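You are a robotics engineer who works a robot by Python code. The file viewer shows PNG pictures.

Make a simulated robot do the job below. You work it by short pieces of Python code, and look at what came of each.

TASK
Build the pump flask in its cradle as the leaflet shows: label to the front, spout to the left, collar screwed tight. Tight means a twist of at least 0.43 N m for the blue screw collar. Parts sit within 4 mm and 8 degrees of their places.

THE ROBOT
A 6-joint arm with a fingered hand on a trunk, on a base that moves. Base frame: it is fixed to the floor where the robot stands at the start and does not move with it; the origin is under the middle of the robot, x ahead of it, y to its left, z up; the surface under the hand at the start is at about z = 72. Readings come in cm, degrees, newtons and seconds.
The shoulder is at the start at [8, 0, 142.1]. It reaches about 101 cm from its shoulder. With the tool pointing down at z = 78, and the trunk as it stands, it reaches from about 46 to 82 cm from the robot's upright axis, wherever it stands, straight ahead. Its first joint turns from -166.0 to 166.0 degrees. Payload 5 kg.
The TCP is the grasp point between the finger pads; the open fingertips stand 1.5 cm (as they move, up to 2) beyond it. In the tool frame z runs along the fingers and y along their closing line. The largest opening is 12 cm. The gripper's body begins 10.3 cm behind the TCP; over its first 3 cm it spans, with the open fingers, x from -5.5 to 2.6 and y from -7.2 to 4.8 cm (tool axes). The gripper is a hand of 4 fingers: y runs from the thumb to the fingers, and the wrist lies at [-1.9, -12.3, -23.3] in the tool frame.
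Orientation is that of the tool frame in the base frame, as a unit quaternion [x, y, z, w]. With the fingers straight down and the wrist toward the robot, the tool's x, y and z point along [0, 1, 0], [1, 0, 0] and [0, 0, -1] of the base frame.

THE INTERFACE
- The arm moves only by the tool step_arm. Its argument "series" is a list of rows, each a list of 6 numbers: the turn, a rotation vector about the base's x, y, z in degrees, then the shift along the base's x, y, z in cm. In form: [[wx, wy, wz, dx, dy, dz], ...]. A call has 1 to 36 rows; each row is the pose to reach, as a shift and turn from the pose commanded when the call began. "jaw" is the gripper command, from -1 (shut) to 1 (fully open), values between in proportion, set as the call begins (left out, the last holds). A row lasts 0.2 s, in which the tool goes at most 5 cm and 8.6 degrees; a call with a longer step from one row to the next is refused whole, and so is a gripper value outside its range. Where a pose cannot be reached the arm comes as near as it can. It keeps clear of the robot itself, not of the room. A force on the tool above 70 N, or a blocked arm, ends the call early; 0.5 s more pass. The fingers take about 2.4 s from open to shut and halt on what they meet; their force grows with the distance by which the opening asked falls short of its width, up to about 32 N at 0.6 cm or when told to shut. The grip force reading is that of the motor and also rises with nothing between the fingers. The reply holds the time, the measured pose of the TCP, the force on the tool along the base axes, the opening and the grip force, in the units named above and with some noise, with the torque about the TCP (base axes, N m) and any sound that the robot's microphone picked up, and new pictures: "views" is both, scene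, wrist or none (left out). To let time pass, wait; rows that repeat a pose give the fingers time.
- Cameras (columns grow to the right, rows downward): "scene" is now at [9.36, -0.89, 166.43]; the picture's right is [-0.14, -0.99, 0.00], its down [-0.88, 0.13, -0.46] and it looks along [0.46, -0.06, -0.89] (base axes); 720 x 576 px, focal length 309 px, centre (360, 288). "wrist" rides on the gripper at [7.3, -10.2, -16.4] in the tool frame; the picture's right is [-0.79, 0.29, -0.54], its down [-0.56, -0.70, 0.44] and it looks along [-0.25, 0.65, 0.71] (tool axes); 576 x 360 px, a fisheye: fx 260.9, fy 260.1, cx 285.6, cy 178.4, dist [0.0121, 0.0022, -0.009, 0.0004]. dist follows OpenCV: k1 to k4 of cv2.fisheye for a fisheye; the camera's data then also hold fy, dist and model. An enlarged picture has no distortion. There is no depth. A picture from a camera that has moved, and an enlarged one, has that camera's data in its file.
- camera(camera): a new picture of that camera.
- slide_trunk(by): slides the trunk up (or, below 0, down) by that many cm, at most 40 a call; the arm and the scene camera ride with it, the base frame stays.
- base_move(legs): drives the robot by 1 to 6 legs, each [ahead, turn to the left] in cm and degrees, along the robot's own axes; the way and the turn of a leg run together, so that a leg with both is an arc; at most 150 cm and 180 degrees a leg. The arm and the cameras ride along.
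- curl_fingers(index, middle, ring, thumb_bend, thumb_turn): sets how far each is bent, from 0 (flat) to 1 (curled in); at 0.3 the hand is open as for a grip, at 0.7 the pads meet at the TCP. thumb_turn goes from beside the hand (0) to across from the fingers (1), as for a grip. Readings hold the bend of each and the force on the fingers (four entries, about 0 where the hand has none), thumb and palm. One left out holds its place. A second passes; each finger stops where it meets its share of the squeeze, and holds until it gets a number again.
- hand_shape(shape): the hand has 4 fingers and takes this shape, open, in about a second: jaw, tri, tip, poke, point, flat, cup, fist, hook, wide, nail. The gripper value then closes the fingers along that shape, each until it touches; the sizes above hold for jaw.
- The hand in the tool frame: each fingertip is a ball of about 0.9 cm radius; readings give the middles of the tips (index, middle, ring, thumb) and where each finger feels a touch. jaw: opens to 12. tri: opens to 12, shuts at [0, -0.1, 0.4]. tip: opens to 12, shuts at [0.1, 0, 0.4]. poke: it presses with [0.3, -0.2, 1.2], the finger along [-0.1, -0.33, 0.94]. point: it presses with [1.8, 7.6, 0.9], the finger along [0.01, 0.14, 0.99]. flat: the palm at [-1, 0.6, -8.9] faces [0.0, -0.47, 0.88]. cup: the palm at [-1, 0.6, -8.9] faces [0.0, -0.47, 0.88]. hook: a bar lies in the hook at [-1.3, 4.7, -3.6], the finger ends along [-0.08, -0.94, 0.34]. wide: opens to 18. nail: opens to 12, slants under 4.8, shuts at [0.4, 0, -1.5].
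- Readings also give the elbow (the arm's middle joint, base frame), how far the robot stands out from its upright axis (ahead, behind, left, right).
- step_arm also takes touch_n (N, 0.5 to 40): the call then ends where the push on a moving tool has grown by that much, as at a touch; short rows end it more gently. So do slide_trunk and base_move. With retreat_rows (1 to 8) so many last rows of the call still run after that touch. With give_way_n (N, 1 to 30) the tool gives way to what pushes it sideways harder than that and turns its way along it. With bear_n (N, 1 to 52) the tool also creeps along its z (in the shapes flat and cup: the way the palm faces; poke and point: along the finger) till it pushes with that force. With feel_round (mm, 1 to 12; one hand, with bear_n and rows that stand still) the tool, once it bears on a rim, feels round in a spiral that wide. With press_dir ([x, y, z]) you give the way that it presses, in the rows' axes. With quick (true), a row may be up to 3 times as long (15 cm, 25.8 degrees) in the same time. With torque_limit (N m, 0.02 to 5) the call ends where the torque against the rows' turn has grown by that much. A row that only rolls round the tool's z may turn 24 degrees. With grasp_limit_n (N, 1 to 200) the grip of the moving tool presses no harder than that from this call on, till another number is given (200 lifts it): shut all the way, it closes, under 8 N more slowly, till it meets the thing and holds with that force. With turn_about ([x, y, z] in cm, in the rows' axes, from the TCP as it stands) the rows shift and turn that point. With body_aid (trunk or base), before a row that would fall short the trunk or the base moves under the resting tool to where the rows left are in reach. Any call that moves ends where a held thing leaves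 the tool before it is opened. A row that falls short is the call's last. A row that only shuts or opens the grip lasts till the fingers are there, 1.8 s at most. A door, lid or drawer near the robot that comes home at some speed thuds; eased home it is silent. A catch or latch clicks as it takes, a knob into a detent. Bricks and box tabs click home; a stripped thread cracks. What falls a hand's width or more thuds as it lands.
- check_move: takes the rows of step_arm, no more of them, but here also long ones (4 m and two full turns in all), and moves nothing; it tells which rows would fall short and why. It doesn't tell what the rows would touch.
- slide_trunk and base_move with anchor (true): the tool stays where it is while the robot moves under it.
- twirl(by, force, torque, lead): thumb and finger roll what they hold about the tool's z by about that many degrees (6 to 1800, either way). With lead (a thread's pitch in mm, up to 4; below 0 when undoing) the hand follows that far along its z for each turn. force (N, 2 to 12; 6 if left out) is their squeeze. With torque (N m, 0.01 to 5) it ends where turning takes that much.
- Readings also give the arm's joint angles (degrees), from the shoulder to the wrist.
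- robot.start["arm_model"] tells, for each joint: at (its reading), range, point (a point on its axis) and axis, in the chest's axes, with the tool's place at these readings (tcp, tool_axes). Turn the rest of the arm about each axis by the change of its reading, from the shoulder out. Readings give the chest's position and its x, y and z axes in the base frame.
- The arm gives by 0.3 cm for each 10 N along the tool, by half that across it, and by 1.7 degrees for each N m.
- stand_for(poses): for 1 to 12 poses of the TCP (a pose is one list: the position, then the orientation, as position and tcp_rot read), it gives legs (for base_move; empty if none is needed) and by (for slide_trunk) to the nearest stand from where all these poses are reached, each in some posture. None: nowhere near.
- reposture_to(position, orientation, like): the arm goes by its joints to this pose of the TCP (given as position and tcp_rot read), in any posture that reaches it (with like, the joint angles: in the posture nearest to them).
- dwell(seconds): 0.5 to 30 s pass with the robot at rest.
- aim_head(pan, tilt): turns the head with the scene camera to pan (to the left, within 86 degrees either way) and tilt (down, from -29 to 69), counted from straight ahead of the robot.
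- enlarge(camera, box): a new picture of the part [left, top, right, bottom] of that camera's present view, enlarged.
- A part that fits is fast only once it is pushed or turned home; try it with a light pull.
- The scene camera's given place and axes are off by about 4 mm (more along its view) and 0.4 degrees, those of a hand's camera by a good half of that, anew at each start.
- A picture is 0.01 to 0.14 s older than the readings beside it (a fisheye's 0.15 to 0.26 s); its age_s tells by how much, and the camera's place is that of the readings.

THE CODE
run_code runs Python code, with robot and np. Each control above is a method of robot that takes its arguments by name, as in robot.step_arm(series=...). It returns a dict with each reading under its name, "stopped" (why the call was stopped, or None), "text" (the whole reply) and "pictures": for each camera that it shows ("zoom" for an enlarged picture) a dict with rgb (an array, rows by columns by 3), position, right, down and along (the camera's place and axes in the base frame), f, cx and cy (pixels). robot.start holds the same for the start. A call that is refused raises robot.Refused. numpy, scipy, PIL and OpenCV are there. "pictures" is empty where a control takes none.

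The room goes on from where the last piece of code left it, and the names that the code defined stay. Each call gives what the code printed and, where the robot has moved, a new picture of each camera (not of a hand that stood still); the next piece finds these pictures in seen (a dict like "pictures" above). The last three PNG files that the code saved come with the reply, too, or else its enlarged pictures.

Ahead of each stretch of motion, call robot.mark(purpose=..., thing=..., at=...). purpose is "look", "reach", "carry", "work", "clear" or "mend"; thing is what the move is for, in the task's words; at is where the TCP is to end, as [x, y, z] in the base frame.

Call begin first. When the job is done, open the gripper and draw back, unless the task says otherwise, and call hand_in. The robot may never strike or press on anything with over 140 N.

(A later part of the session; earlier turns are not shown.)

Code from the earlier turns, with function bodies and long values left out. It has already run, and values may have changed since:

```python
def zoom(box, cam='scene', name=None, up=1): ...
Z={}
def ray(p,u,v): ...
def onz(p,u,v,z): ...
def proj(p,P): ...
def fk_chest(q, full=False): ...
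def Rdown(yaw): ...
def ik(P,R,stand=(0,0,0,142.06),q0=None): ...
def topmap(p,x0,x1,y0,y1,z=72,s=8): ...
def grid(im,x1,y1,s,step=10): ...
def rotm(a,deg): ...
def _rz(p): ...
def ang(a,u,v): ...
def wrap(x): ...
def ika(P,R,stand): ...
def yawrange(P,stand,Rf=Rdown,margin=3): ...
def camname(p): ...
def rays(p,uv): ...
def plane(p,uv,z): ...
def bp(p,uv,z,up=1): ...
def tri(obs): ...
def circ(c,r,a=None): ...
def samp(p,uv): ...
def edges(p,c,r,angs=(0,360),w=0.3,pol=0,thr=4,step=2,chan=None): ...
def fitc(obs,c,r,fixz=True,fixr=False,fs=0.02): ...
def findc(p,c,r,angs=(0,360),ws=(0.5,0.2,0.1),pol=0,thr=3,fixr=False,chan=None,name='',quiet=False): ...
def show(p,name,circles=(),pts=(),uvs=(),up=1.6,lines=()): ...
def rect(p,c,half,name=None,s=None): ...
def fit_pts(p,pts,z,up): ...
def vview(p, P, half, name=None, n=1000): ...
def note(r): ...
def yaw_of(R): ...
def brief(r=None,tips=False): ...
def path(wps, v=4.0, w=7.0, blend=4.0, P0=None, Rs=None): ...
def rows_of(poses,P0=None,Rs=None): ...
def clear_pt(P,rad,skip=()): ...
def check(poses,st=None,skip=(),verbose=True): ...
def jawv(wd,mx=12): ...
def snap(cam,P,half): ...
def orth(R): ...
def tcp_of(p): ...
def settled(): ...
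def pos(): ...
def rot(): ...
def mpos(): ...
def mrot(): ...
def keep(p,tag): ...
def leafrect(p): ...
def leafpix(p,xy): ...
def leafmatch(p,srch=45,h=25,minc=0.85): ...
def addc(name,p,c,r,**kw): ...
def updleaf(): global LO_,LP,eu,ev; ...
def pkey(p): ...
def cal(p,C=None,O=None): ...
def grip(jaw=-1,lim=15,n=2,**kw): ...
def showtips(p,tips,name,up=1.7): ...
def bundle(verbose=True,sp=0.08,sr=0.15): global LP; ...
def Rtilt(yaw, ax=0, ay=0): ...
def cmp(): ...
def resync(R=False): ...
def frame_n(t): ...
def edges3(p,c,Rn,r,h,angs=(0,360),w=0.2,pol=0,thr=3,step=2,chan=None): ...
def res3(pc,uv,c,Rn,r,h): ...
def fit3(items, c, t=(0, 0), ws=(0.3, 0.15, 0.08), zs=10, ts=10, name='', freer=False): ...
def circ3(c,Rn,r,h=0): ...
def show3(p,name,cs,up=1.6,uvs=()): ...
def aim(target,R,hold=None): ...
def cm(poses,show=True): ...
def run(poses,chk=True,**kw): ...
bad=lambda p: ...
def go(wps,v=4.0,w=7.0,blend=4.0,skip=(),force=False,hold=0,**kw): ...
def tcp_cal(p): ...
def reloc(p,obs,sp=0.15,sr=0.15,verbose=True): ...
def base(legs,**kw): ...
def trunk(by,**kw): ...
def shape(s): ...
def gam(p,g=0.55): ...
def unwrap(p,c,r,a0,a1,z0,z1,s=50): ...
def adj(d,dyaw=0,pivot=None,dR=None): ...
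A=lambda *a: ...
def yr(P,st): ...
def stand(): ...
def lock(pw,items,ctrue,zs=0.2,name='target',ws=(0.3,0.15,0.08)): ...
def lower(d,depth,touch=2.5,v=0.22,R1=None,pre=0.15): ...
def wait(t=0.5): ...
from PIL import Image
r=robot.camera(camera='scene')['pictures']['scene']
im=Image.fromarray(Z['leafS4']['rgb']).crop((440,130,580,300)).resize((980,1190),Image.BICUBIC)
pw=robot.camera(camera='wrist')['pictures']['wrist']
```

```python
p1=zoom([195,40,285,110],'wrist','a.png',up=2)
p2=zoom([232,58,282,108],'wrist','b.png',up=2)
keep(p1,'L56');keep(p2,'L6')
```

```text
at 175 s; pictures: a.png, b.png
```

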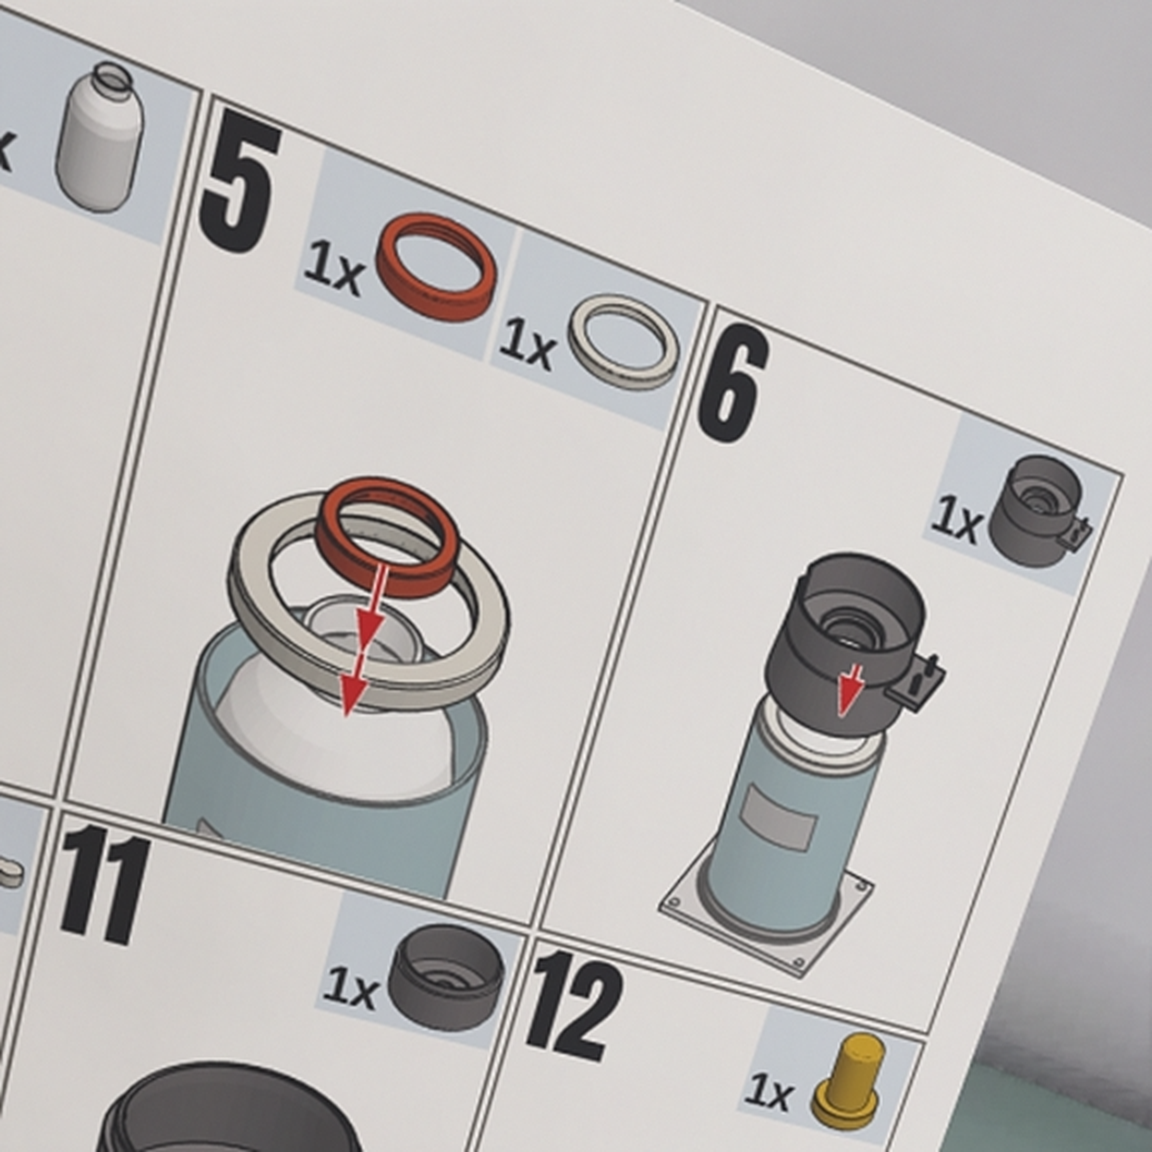

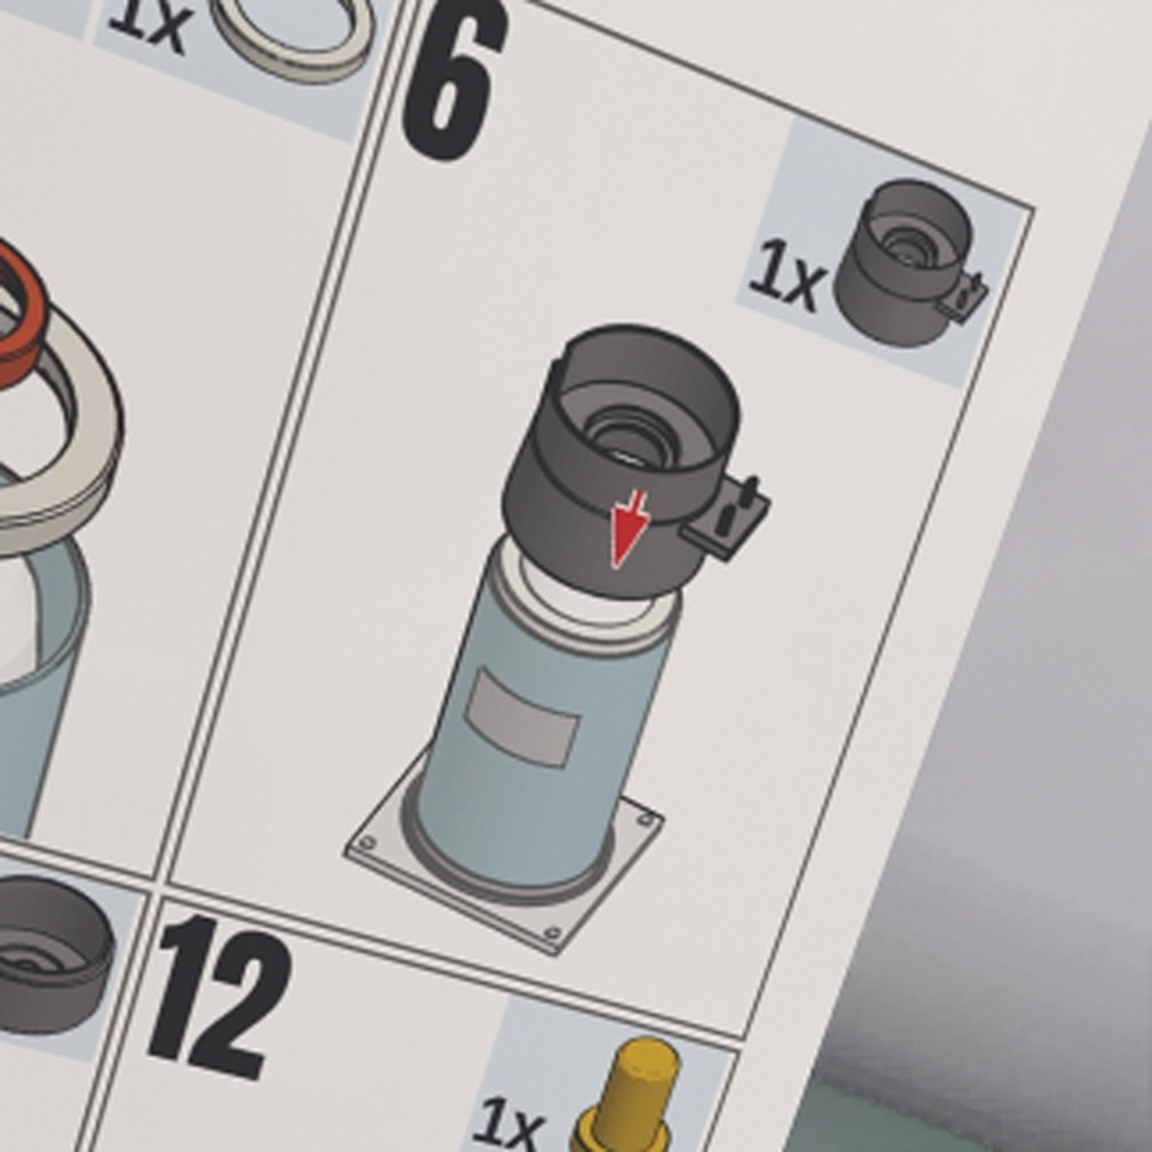

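```python
st=stand()
for dx in [0,2,4,6]:
    h=np.radians(st[2]);b=(st[0]+dx*np.cos(h),st[1]+dx*np.sin(h),st[2])
    print(dx,[(cz,yawrange((80,-23.3,73.4),b+(cz,))) for cz in (112,116,120,124,128)])
```

```text
0 [(112, [(-40, 40)]), (116, [(-30, 30)]), (120, [(-20, 20)]), (124, [(-10, 10)]), (128, '-')]
2 [(112, [(-50, 50)]), (116, [(-50, 40)]), (120, [(-40, 40)]), (124, [(-30, 30)]), (128, [(-10, 10)])]
4 [(112, [(-60, 60)]), (116, [(-60, 50)]), (120, [(-50, 50)]), (124, [(-40, 40)]), (128, [(-30, 30)])]
6 [(112, [(-70, 70)]), (116, [(-70, 60)]), (120, [(-60, 60)]), (124, [(-50, 50)]), (128, [(-40, 40)])]
at 175 s; pictures: none, as the robot has not moved
```

```python
robot.mark(purpose='work',thing='white ring',at=[42.07,-9.62,94.8])
shape('tri')
r=go([((42.07,-9.62,96.3),25)],jaw=jawv(9.0),grasp_limit_n=200,skip=('stack',),hold=2)
brief(r,True)
ps=keep(snap('scene',(42.07,-9.62,94),10),'s43');pw=keep(snap('wrist',(42.07,-9.62,94),10),'w43')
show(ps,'a.png');show(pw,'b.png')
```

```text
t176.2 p[42.42, -8.8, 101.17] yaw-22.0 zax[0.1 0.2] F[-0.4, 0.4, -0.2] T[0.02, 0.03, 0.02] w11.39 gf0.1 ff[0.1, 0.0, 0.0, 0.0, 0.0, 0.0] stop=None
   tips [[1.13, 6.67, 0.41], [-1.06, 6.89, 0.38], [-3.26, -0.83, -6.18], [0.13, -6.89, 0.27]] bend [0.31, 0.3, 0.93, 0.33, 0.97]
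n 9 joint margin (np.float64(13.2), 0, [-28.0, 11.0, 0.0, 112.0, -33.0, -102.0, 49.0]) arm clear (np.float64(28.2), 8, 'palm', 'shoulder') open-finger clear (np.float64(19.7), 8, 'leaflet')
t178.6 p[42.4, -9.49, 96.4] yaw25.1 zax[-0.2 -0. ] F[-0.9, -0.3, -0.7] T[0.0, 0.01, 0.0] w9.3 gf0.1 ff[0.1, 0.1, 0.1, 0.0, 0.1, 0.0] stop=None
   > mean force: [-0.14, 0.51, 0.06]
   > joints allow a turn about the tool's z of: [80.0, -100.0]
t178.6 p[42.4, -9.49, 96.4] yaw25.1 zax[-0.2 -0. ] F[-0.9, -0.3, -0.7] T[0.0, 0.01, 0.0] w9.3 gf0.1 ff[0.1, 0.1, 0.1, 0.0, 0.1, 0.0] stop=None
   tips [[1.14, 5.3, 0.46], [-1.21, 5.4, 0.45], [-3.21, -0.86, -6.49], [-0.01, -5.48, 0.39]] bend [0.4, 0.4, 0.95, 0.38, 0.99]
   > mean force: [-0.14, 0.51, 0.06]
   > joints allow a turn about the tool's z of: [80.0, -100.0]
at 179 s; pictures: scene, wrist, a.png, b.png
```

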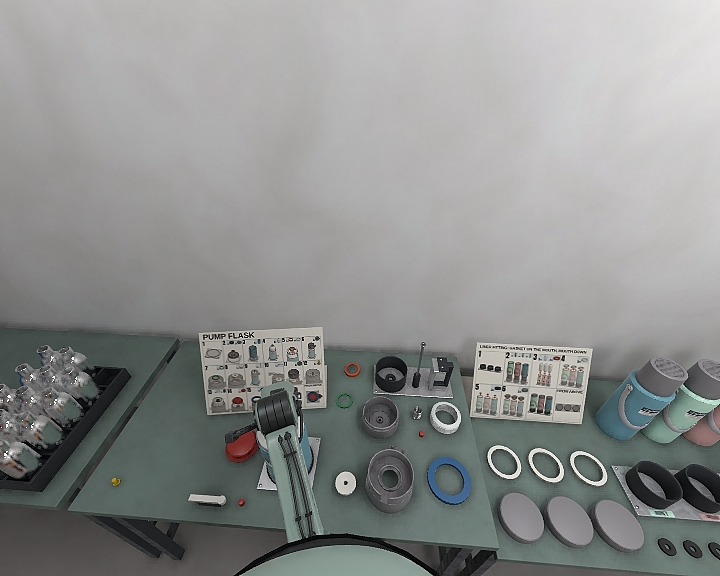

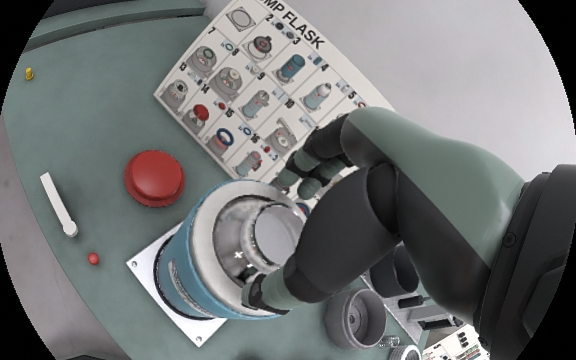

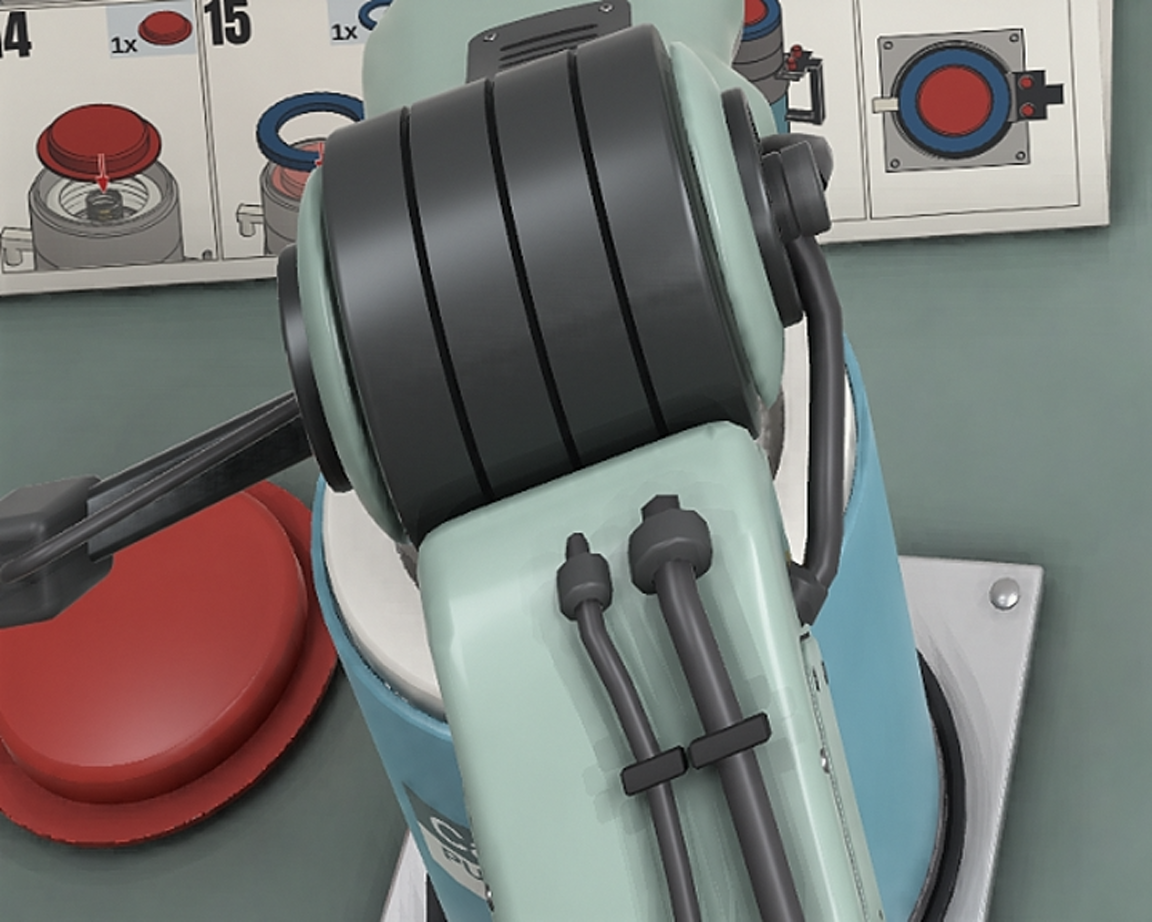

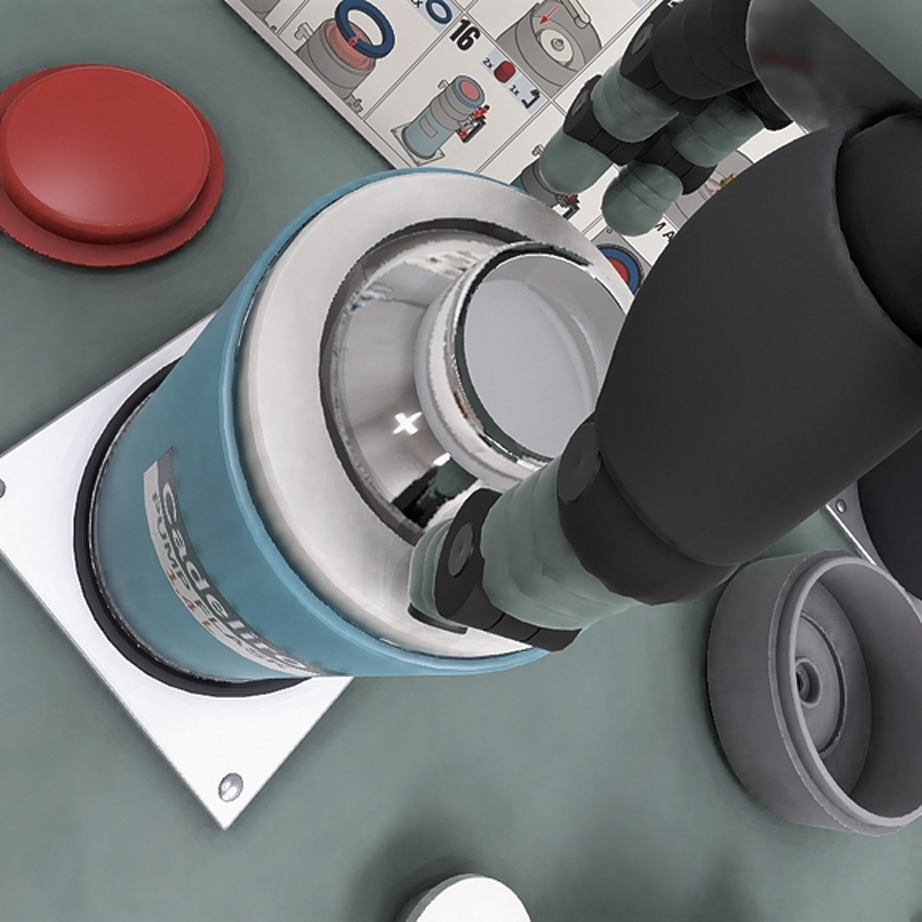

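```python
print(settled()[0]); resync()
d=np.array([42.02,-9.66,0])-np.r_[pos()[:2],0]
r=lower(d,2.0,touch=7,v=0.25,pre=0.8)
r=wait(0.5)
pw=keep(snap('wrist',(42.07,-9.62,94),10),'w44');show(pw,'b.png')
```

```text
[42.42608864 -9.55688021 96.53034434]
t181.6 p[42.14, -9.46, 95.13] yaw24.9 zax[-0.2 -0. ] F[-1.3, -0.8, 3.2] T[-0.07, 0.03, -0.03] w8.63 gf7.5 ff[0.0, 1.0, 0.0, 0.0, 1.8, 0.1] stop=stopped in row 12: the force on the tool changed by as much as was asked; the commanded pose now lies on the row's line, as far along as the tool got
   tips [[1.05, 4.92, 0.5], [-1.21, 4.94, 0.35], [-3.35, -0.7, -7.21], [0.02, -5.01, 0.37]] bend [0.42, 0.43, 0.99, 0.41, 0.99]
   > touch: [-, [-1.71, 4.9, 1.49], -, [0.35, -5.61, 1.52]]
   > joints allow a turn about the tool's z of: [80.0, -100.0]
   > stopped in row 12: the force on the tool changed by as much as was asked; the commanded pose now lies on the row's line, as far along as the tool got
   went [-0.48 -0.17 -1.47]
t182.1 p[42.13, -9.47, 95.13] yaw24.9 zax[0. 0.] F[0.2, 0.4, 2.5] T[-0.01, 0.0, -0.01] w8.07 gf2.6 ff[0.0, 1.4, 0.1, 0.0, 1.1, 0.1] stop=None
   > mean force: [-0.76, -0.56, 2.82]
   > touch: [-, [-1.68, 4.96, 1.51], -, [0.34, -5.28, 1.5]]
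at 182 s; pictures: scene, wrist, b.png
```

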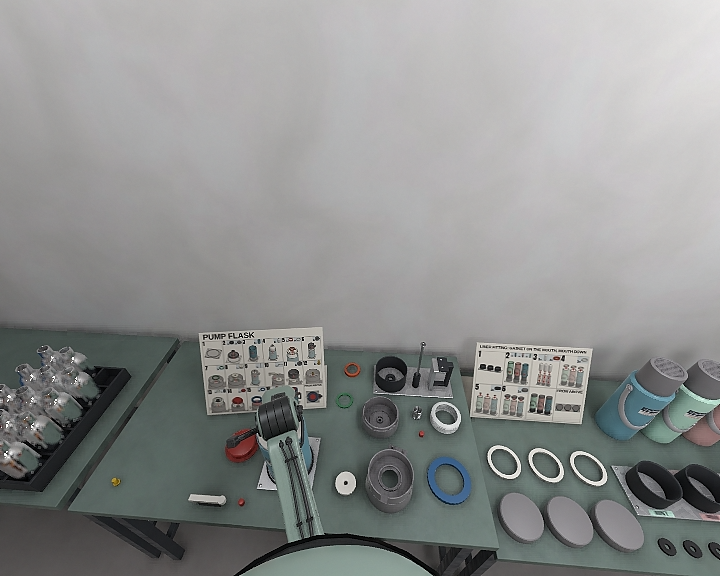

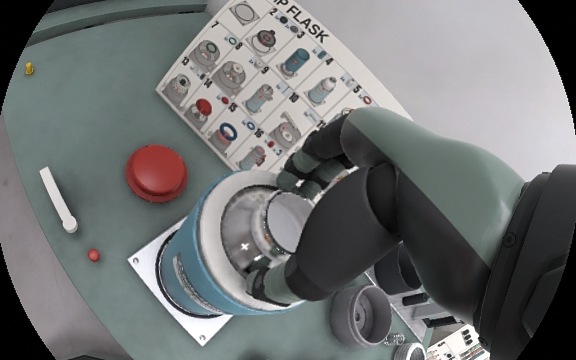

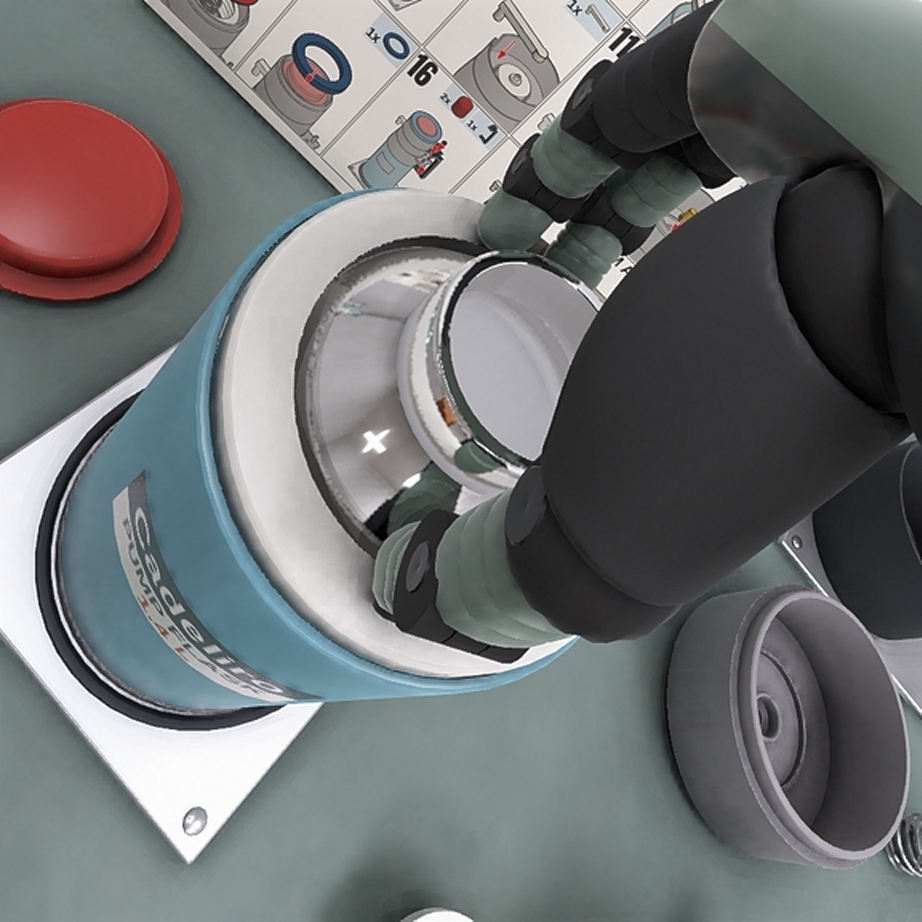

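```python
for k in ['w43','w44']:
    pw=Z[k]
    cs,_,E=fit3([(pw,6.6,0,(70,200),0)],(42.07,-9.62,92.5),zs=0.1,ts=0.05,name=k+' shell')
    c,Rn,E=fit3([(pw,4.64,0,(30,190),0)],(42.07,-9.62,93.5),zs=0.3,ts=10,name=k+' ring')
    cm,Rm,E=fit3([(pw,2.42,0,(-20,240),0)],(41.95,-9.75,96.6),zs=0.1,ts=0.05,name=k+' mouth')
    show3(pw,k+'.png',[circ3(c,Rn,4.64),circ3(c,Rn,6.22,-0.15),circ(cs,6.3),circ(cs,6.6),circ(cm,2.42)])
```

```text
w43 shell c [42.32  -9.868 92.532] tilt(rx,ry) [ 0. -0.] dr 0.0 n 48 [65] rms 0.023
w43 ring c [42.271 -9.585 93.555] tilt(rx,ry) [-1.74  2.91] dr 0.0 n 80 [80] rms 0.008
w43 mouth c [42.093 -9.715 96.771] tilt(rx,ry) [ 0. -0.] dr 0.0 n 115 [122] rms 0.008
w44 shell c [42.265 -9.865 92.535] tilt(rx,ry) [ 0. -0.] dr 0.0 n 44 [65] rms 0.017
w44 ring c [42.144 -9.616 93.387] tilt(rx,ry) [0.37 0.77] dr -0.0 n 77 [79] rms 0.011
w44 mouth c [41.549 -9.56  97.25 ] tilt(rx,ry) [-0. -0.] dr 0.0 n 91 [109] rms 0.022
at 182 s; pictures: w43.png, w44.png
```

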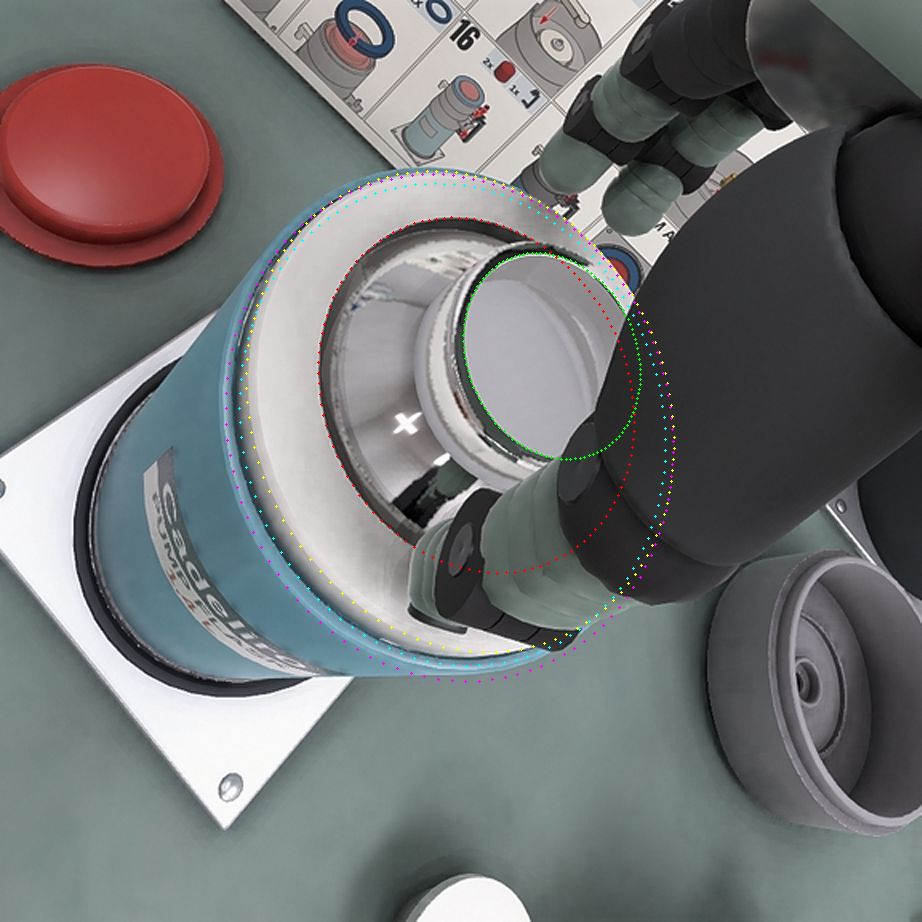

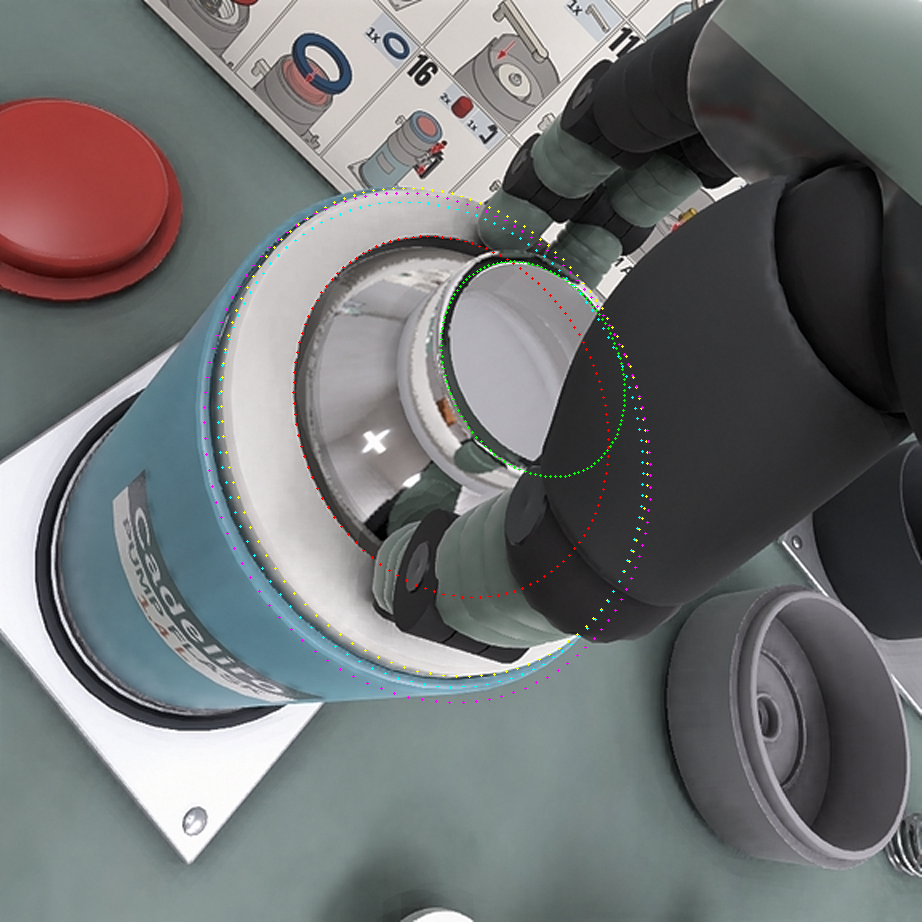

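```python
robot.mark(purpose='reach',thing='orange gasket',at=[80,-23.3,73.6])
resync()
r=go([((42.1,-9.55,100.5),None),((60,-17,105),22),((79.8,-23.3,109.0),20)],jaw=jawv(8.0),skip=('stack',),hold=2)
ps=keep(snap('scene',(42.07,-9.62,94),9),'s45')
c,Rn,E=fit3([(ps,4.64,0,(0,360),0)],(42.07,-9.62,93.4),name='ring',zs=0.05)
cs,_,E=fit3([(ps,6.3,0,(130,290),0)],(42.07,-9.62,92.55),zs=0.02,ts=0.05,name='shell')
cm,Rm,E=fit3([(ps,2.42,0,(0,360),0)],(42,-9.7,96.6),zs=0.02,ts=0.05,name='mouth')
show3(ps,'a.png',[circ3(c,Rn,4.64),circ(cs,6.3),circ(cm,2.42),circ(cm,2.75)])
pw=keep(snap('wrist',(80,-23.3,73),7),'w45');show(pw,'b.png')
```

```text
n 14 joint margin (np.float64(18.6), 0, [-15.0, 3.0, 0.0, 115.0, -3.0, -81.0, 5.0]) arm clear (np.float64(18.0), 9, 'palm', 'leaflet') open-finger clear (np.float64(7.8), 9, 'leaflet')
t185.4 p[79.84, -23.04, 108.83] yaw20.2 zax[0.  0.3] F[-0.2, -0.1, 0.2] T[0.0, -0.04, -0.02] w7.96 gf0.1 ff[0.0, 0.0, 0.1, 0.1, 0.0, 0.1] stop=None
   > mean force: [0.5, -0.04, 0.21]
   > joints allow a turn about the tool's z of: [60.0, -20.0]
ring c [42.104 -9.646 93.468] tilt(rx,ry) [-0.02 -0.37] dr 0.0 n 176 [180] rms 0.014
shell c [42.184 -9.529 92.55 ] tilt(rx,ry) [-0.01 -0.  ] dr 0.0 n 77 [80] rms 0.018
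mouth c [42.181 -9.617 96.595] tilt(rx,ry) [-0.02  0.  ] dr -0.0 n 164 [180] rms 0.012
at 185 s; pictures: scene, wrist, a.png, b.png
```

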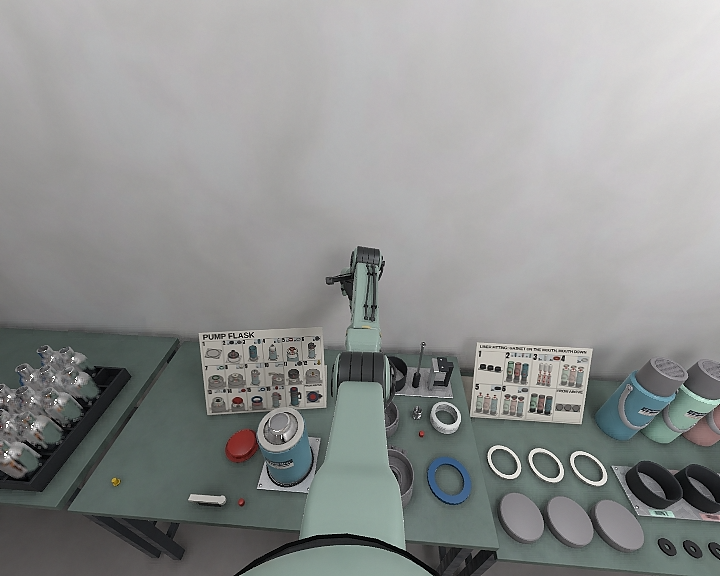

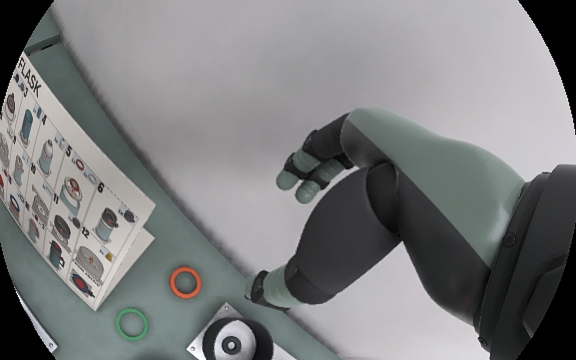

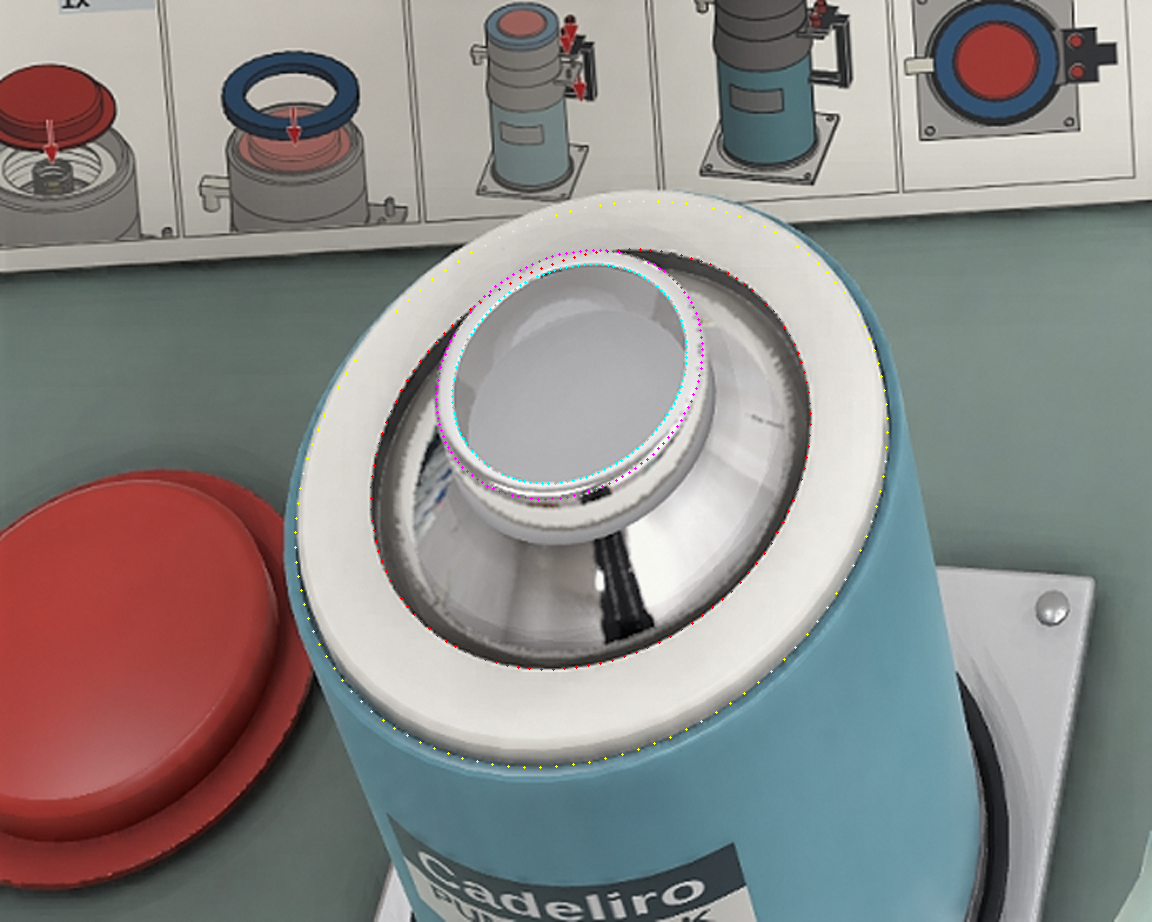

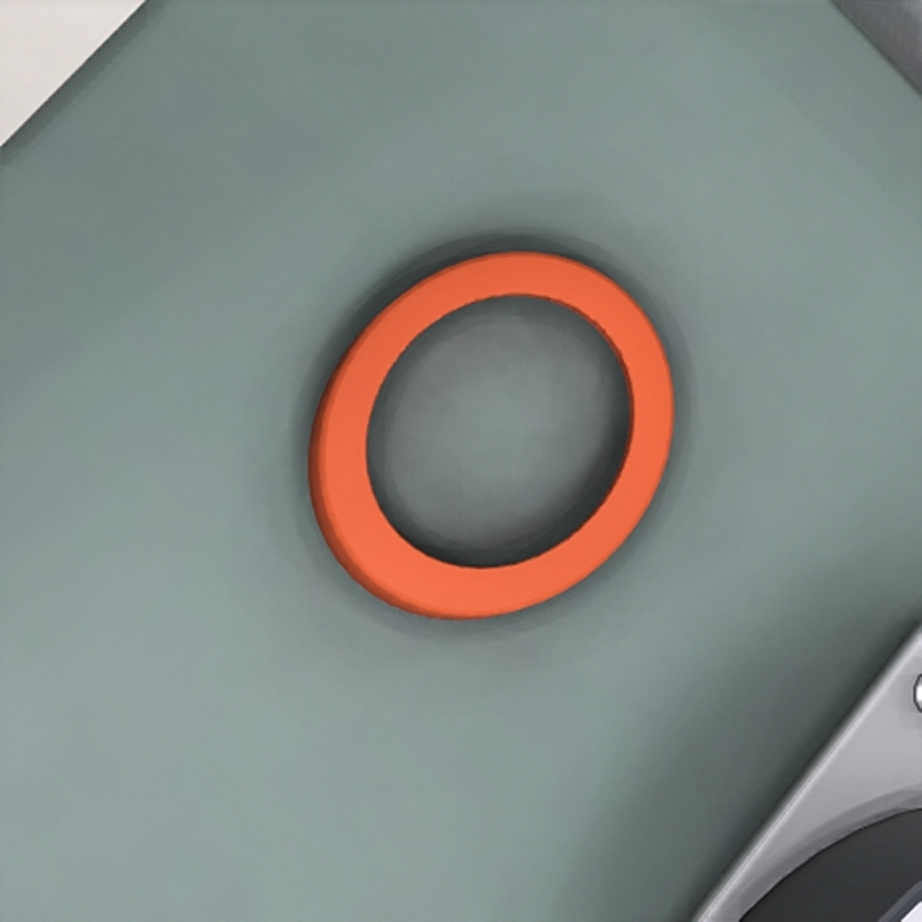

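```python
c,r_,uv=findc(Z['w45'],(80,-23.3,73.1),2.35,ws=(0.6,0.2,0.1),name='gasket in')
print(check([(pos()-[0,0,32],rot())],st=stand()[:3]+(stand()[3]-32,)))
r=trunk(-32)
r=wait(0.5)
pw=keep(snap('wrist',(80,-23.3,73.5),7),'w46')
c,r_,uv=findc(pw,(c[0],c[1],73.1),2.35,ws=(0.6,0.2,0.1),name='gasket in')
show3(pw,'b.png',[circ(c,r_),circ(c,3.12),circ((c[0],c[1],72),3.12)]);brief(r,True);print(settled()[0])
```

```text
gasket in c [ 79.531 -23.504  73.1  ] r 2.351 n 180 / 180 rms 0.005
n 1 joint margin (np.float64(43.6), 0, [10.0, 57.0, 0.0, 46.0, 10.0, -66.0, -16.0]) arm clear (np.float64(4.1), 0, 'cam', 'leaflet') open-finger clear (np.float64(7.0), 0, 'liner')
True
t189.8 p[79.84, -23.09, 76.9] yaw20.1 zax[0.1 0.2] F[-0.2, 0.3, 0.1] T[-0.02, -0.01, -0.02] w7.96 gf0.0 ff[0.0, 0.0, 0.0, 0.0, 0.0, 0.0] stop=None
chest [-8.69, -37.97, 115.95]
t190.3 p[79.74, -23.12, 76.89] yaw20.2 zax[-0.   0.2] F[-0.8, -0.3, -0.3] T[0.0, -0.02, -0.01] w7.96 gf0.2 ff[0.0, 0.0, 0.1, 0.0, 0.0, 0.1] stop=None
   > mean force: [0.05, 0.12, 0.05]
gasket in c [ 79.453 -23.507  73.1  ] r 2.359 n 167 / 171 rms 0.007
t190.3 p[79.74, -23.12, 76.89] yaw20.2 zax[-0.   0.2] F[-0.8, -0.3, -0.3] T[0.0, -0.02, -0.01] w7.96 gf0.2 ff[0.0, 0.0, 0.1, 0.0, 0.0, 0.1] stop=None
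   tips [[1.12, 4.92, 0.47], [-1.15, 4.88, 0.5], [-3.32, -0.81, -6.59], [-0.03, -4.97, 0.4]] bend [0.43, 0.44, 0.95, 0.44, 0.99]
   > mean force: [0.05, 0.12, 0.05]
[ 79.66141506 -23.26488055  76.99432184]
at 190 s; pictures: scene, wrist, b.png
```

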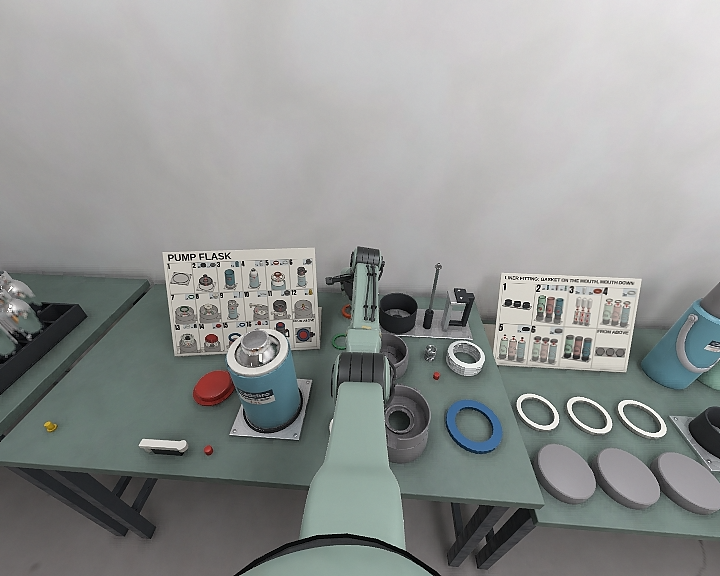

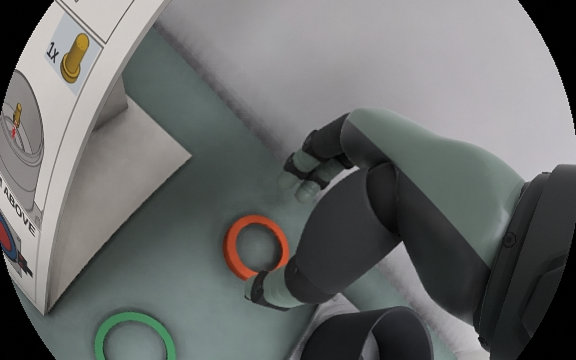

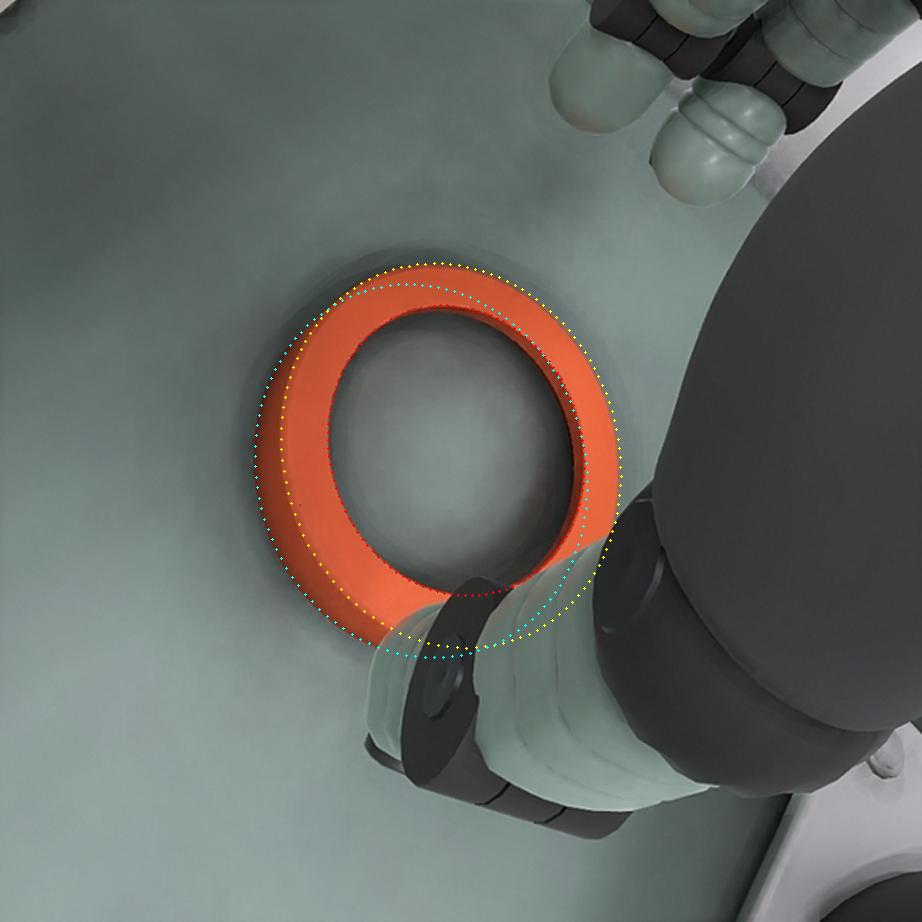

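```python
for tag,P,h in [('belS3',(62,-57.5,74),7),('colS3',(44,-58.5,73),8),('sprS3',(60,-49,73.5),5),('handS3',(76,-55,82),9),('spoutS3',(28.5,6,74),8),('valveS3',(29.9,40,73),3),('butS3',(45.2,7.3,73),7),('shS4',(39.6,-40.6,78),11),('tubeS3',(75.8,-48.75,95),3),('stackS3',(42.07,-9.62,93),9)]:
    keep(snap('scene',P,h),tag)
keep(snap('wrist',(65.73,-22.66,72.3),4.5),'grW4')
resync()
d=np.r_[c[:2]-pos()[:2],0]
ps=path([(pos()+d+[0,0,-2.6],Rtilt(20,0.5))],v=1.2)
r=run(ps);brief(r)
r=lower((0,0,0),1.3,touch=2.0,v=0.2,pre=0.2)
pw=keep(snap('wrist',(79.5,-23.5,73),6),'w47')
c2,r_,uv=findc(pw,(c[0],c[1],73.1),2.35,ws=(0.4,0.2,0.1),name='gasket in');P,R=settled();print(R.T@(c2-P))
show3(pw,'b.png',[circ(c2,r_)])
```

```text
t191.5 p[79.6, -23.31, 74.31] yaw19.7 zax[0.1 0.1] F[0.9, -1.2, -0.2] T[-0.02, 0.0, 0.0] w7.96 gf0.1 ff[0.0, 0.0, 0.0, 0.0, 0.0, 0.0] stop=None
   > joints allow a turn about the tool's z of: [60.0, -20.0]
t193.6 p[79.6, -23.26, 73.49] yaw19.7 zax[0.1 0.2] F[-0.5, -0.4, 0.3] T[-0.01, 0.0, -0.02] w8.0 gf0.0 ff[0.0, 0.8, 0.0, 0.0, 0.1, 0.0] stop=stopped in row 8: the force on the tool changed by as much as was asked; the commanded pose now lies on the row's line, as far along as the tool got
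   tips [[1.12, 4.92, 0.47], [-1.08, 4.9, 0.41], [-3.32, -0.81, -6.59], [-0.03, -4.97, 0.4]] bend [0.43, 0.44, 0.95, 0.43, 0.99]
   > touch: [-, [-1.68, 4.85, 1.51], -, -]
   > joints allow a turn about the tool's z of: [60.0, -20.0]
   > stopped in row 8: the force on the tool changed by as much as was asked; the commanded pose now lies on the row's line, as far along as the tool got
   went [ 0.03  0.02 -0.81]
gasket in c [ 79.469 -23.448  73.1  ] r 2.352 n 138 / 144 rms 0.006
[ 0.03619998 -0.00418154  0.48565934]
at 194 s; pictures: scene, wrist, b.png
```

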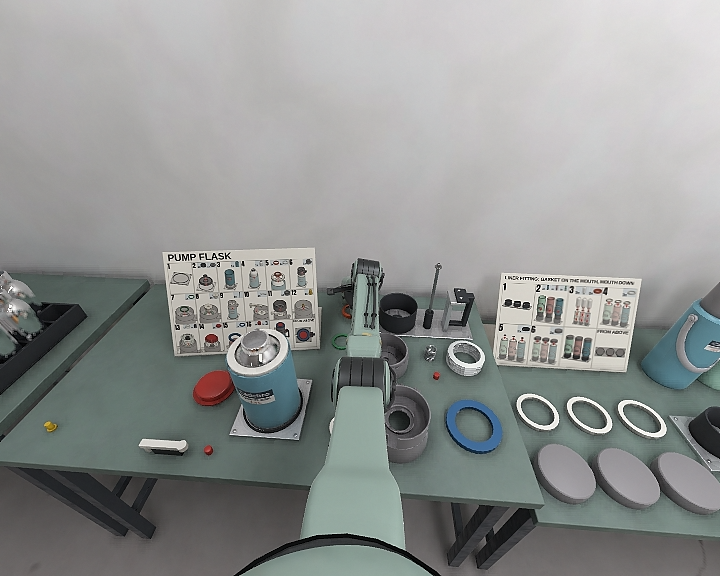

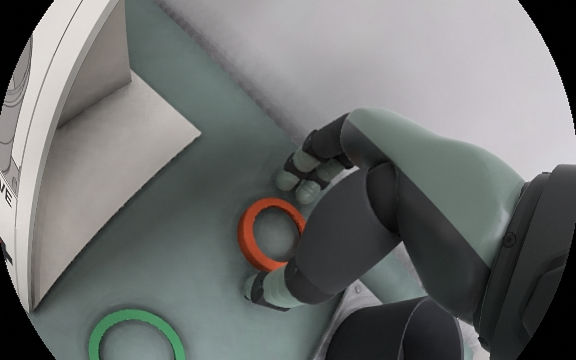

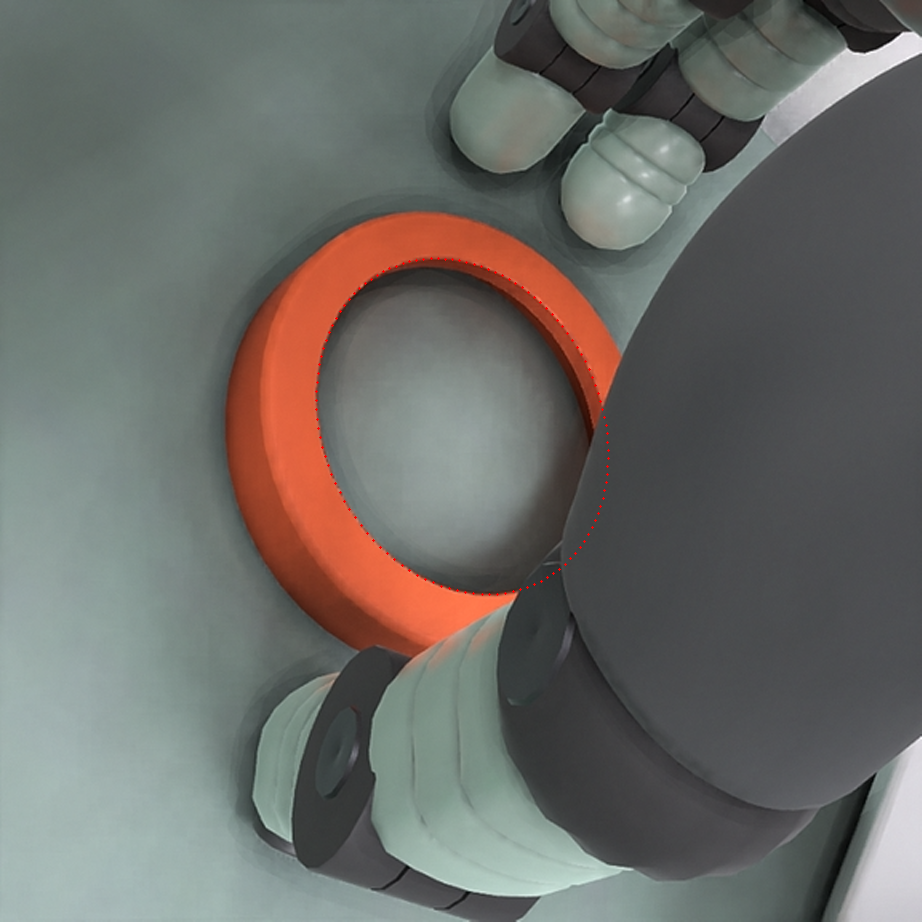

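```python
r=run([(pos(),rot())]*2,bear_n=3,chk=False);brief(r,True)
r=run([(pos(),rot())]*4,jaw=-1,grasp_limit_n=5,bear_n=3,chk=False);brief(r,True)
```

```text
t194.2 p[79.62, -23.25, 73.53] yaw19.6 zax[0.3 0.2] F[0.2, -0.6, 1.7] T[-0.02, -0.1, -0.02] w8.0 gf0.1 ff[0.0, 2.3, 0.0, 0.0, 0.1, 0.0] stop=None
   tips [[1.12, 4.92, 0.47], [-1.12, 4.9, 0.46], [-3.32, -0.81, -6.59], [-0.03, -4.97, 0.4]] bend [0.43, 0.43, 0.95, 0.43, 0.99]
   > mean force: [-0.66, -0.14, 1.92]
   > touch: [-, [-1.53, 4.87, 1.51], -, -]
   > joints allow a turn about the tool's z of: [60.0, -20.0]
t195.7 p[79.55, -23.25, 73.53] yaw19.6 zax[0.3 0.2] F[0.0, -1.1, 2.5] T[-0.05, 0.06, -0.01] w5.6 gf5.0 ff[0.1, 2.5, 0.0, 0.1, 2.9, 0.1] stop=None
   tips [[1.14, 3.34, 0.45], [-1.09, 3.36, 0.46], [-3.32, -0.81, -6.59], [0.04, -4.29, 0.35]] bend [0.53, 0.53, 0.95, 0.49, 1.0]
   > mean force: [-0.27, -0.47, 3.01]
   > touch: [-, [-1.32, 2.91, 1.04], -, [0.25, -4.19, 0.98]]
   > joints allow a turn about the tool's z of: [60.0, -20.0]
at 196 s; pictures: scene, wrist
```

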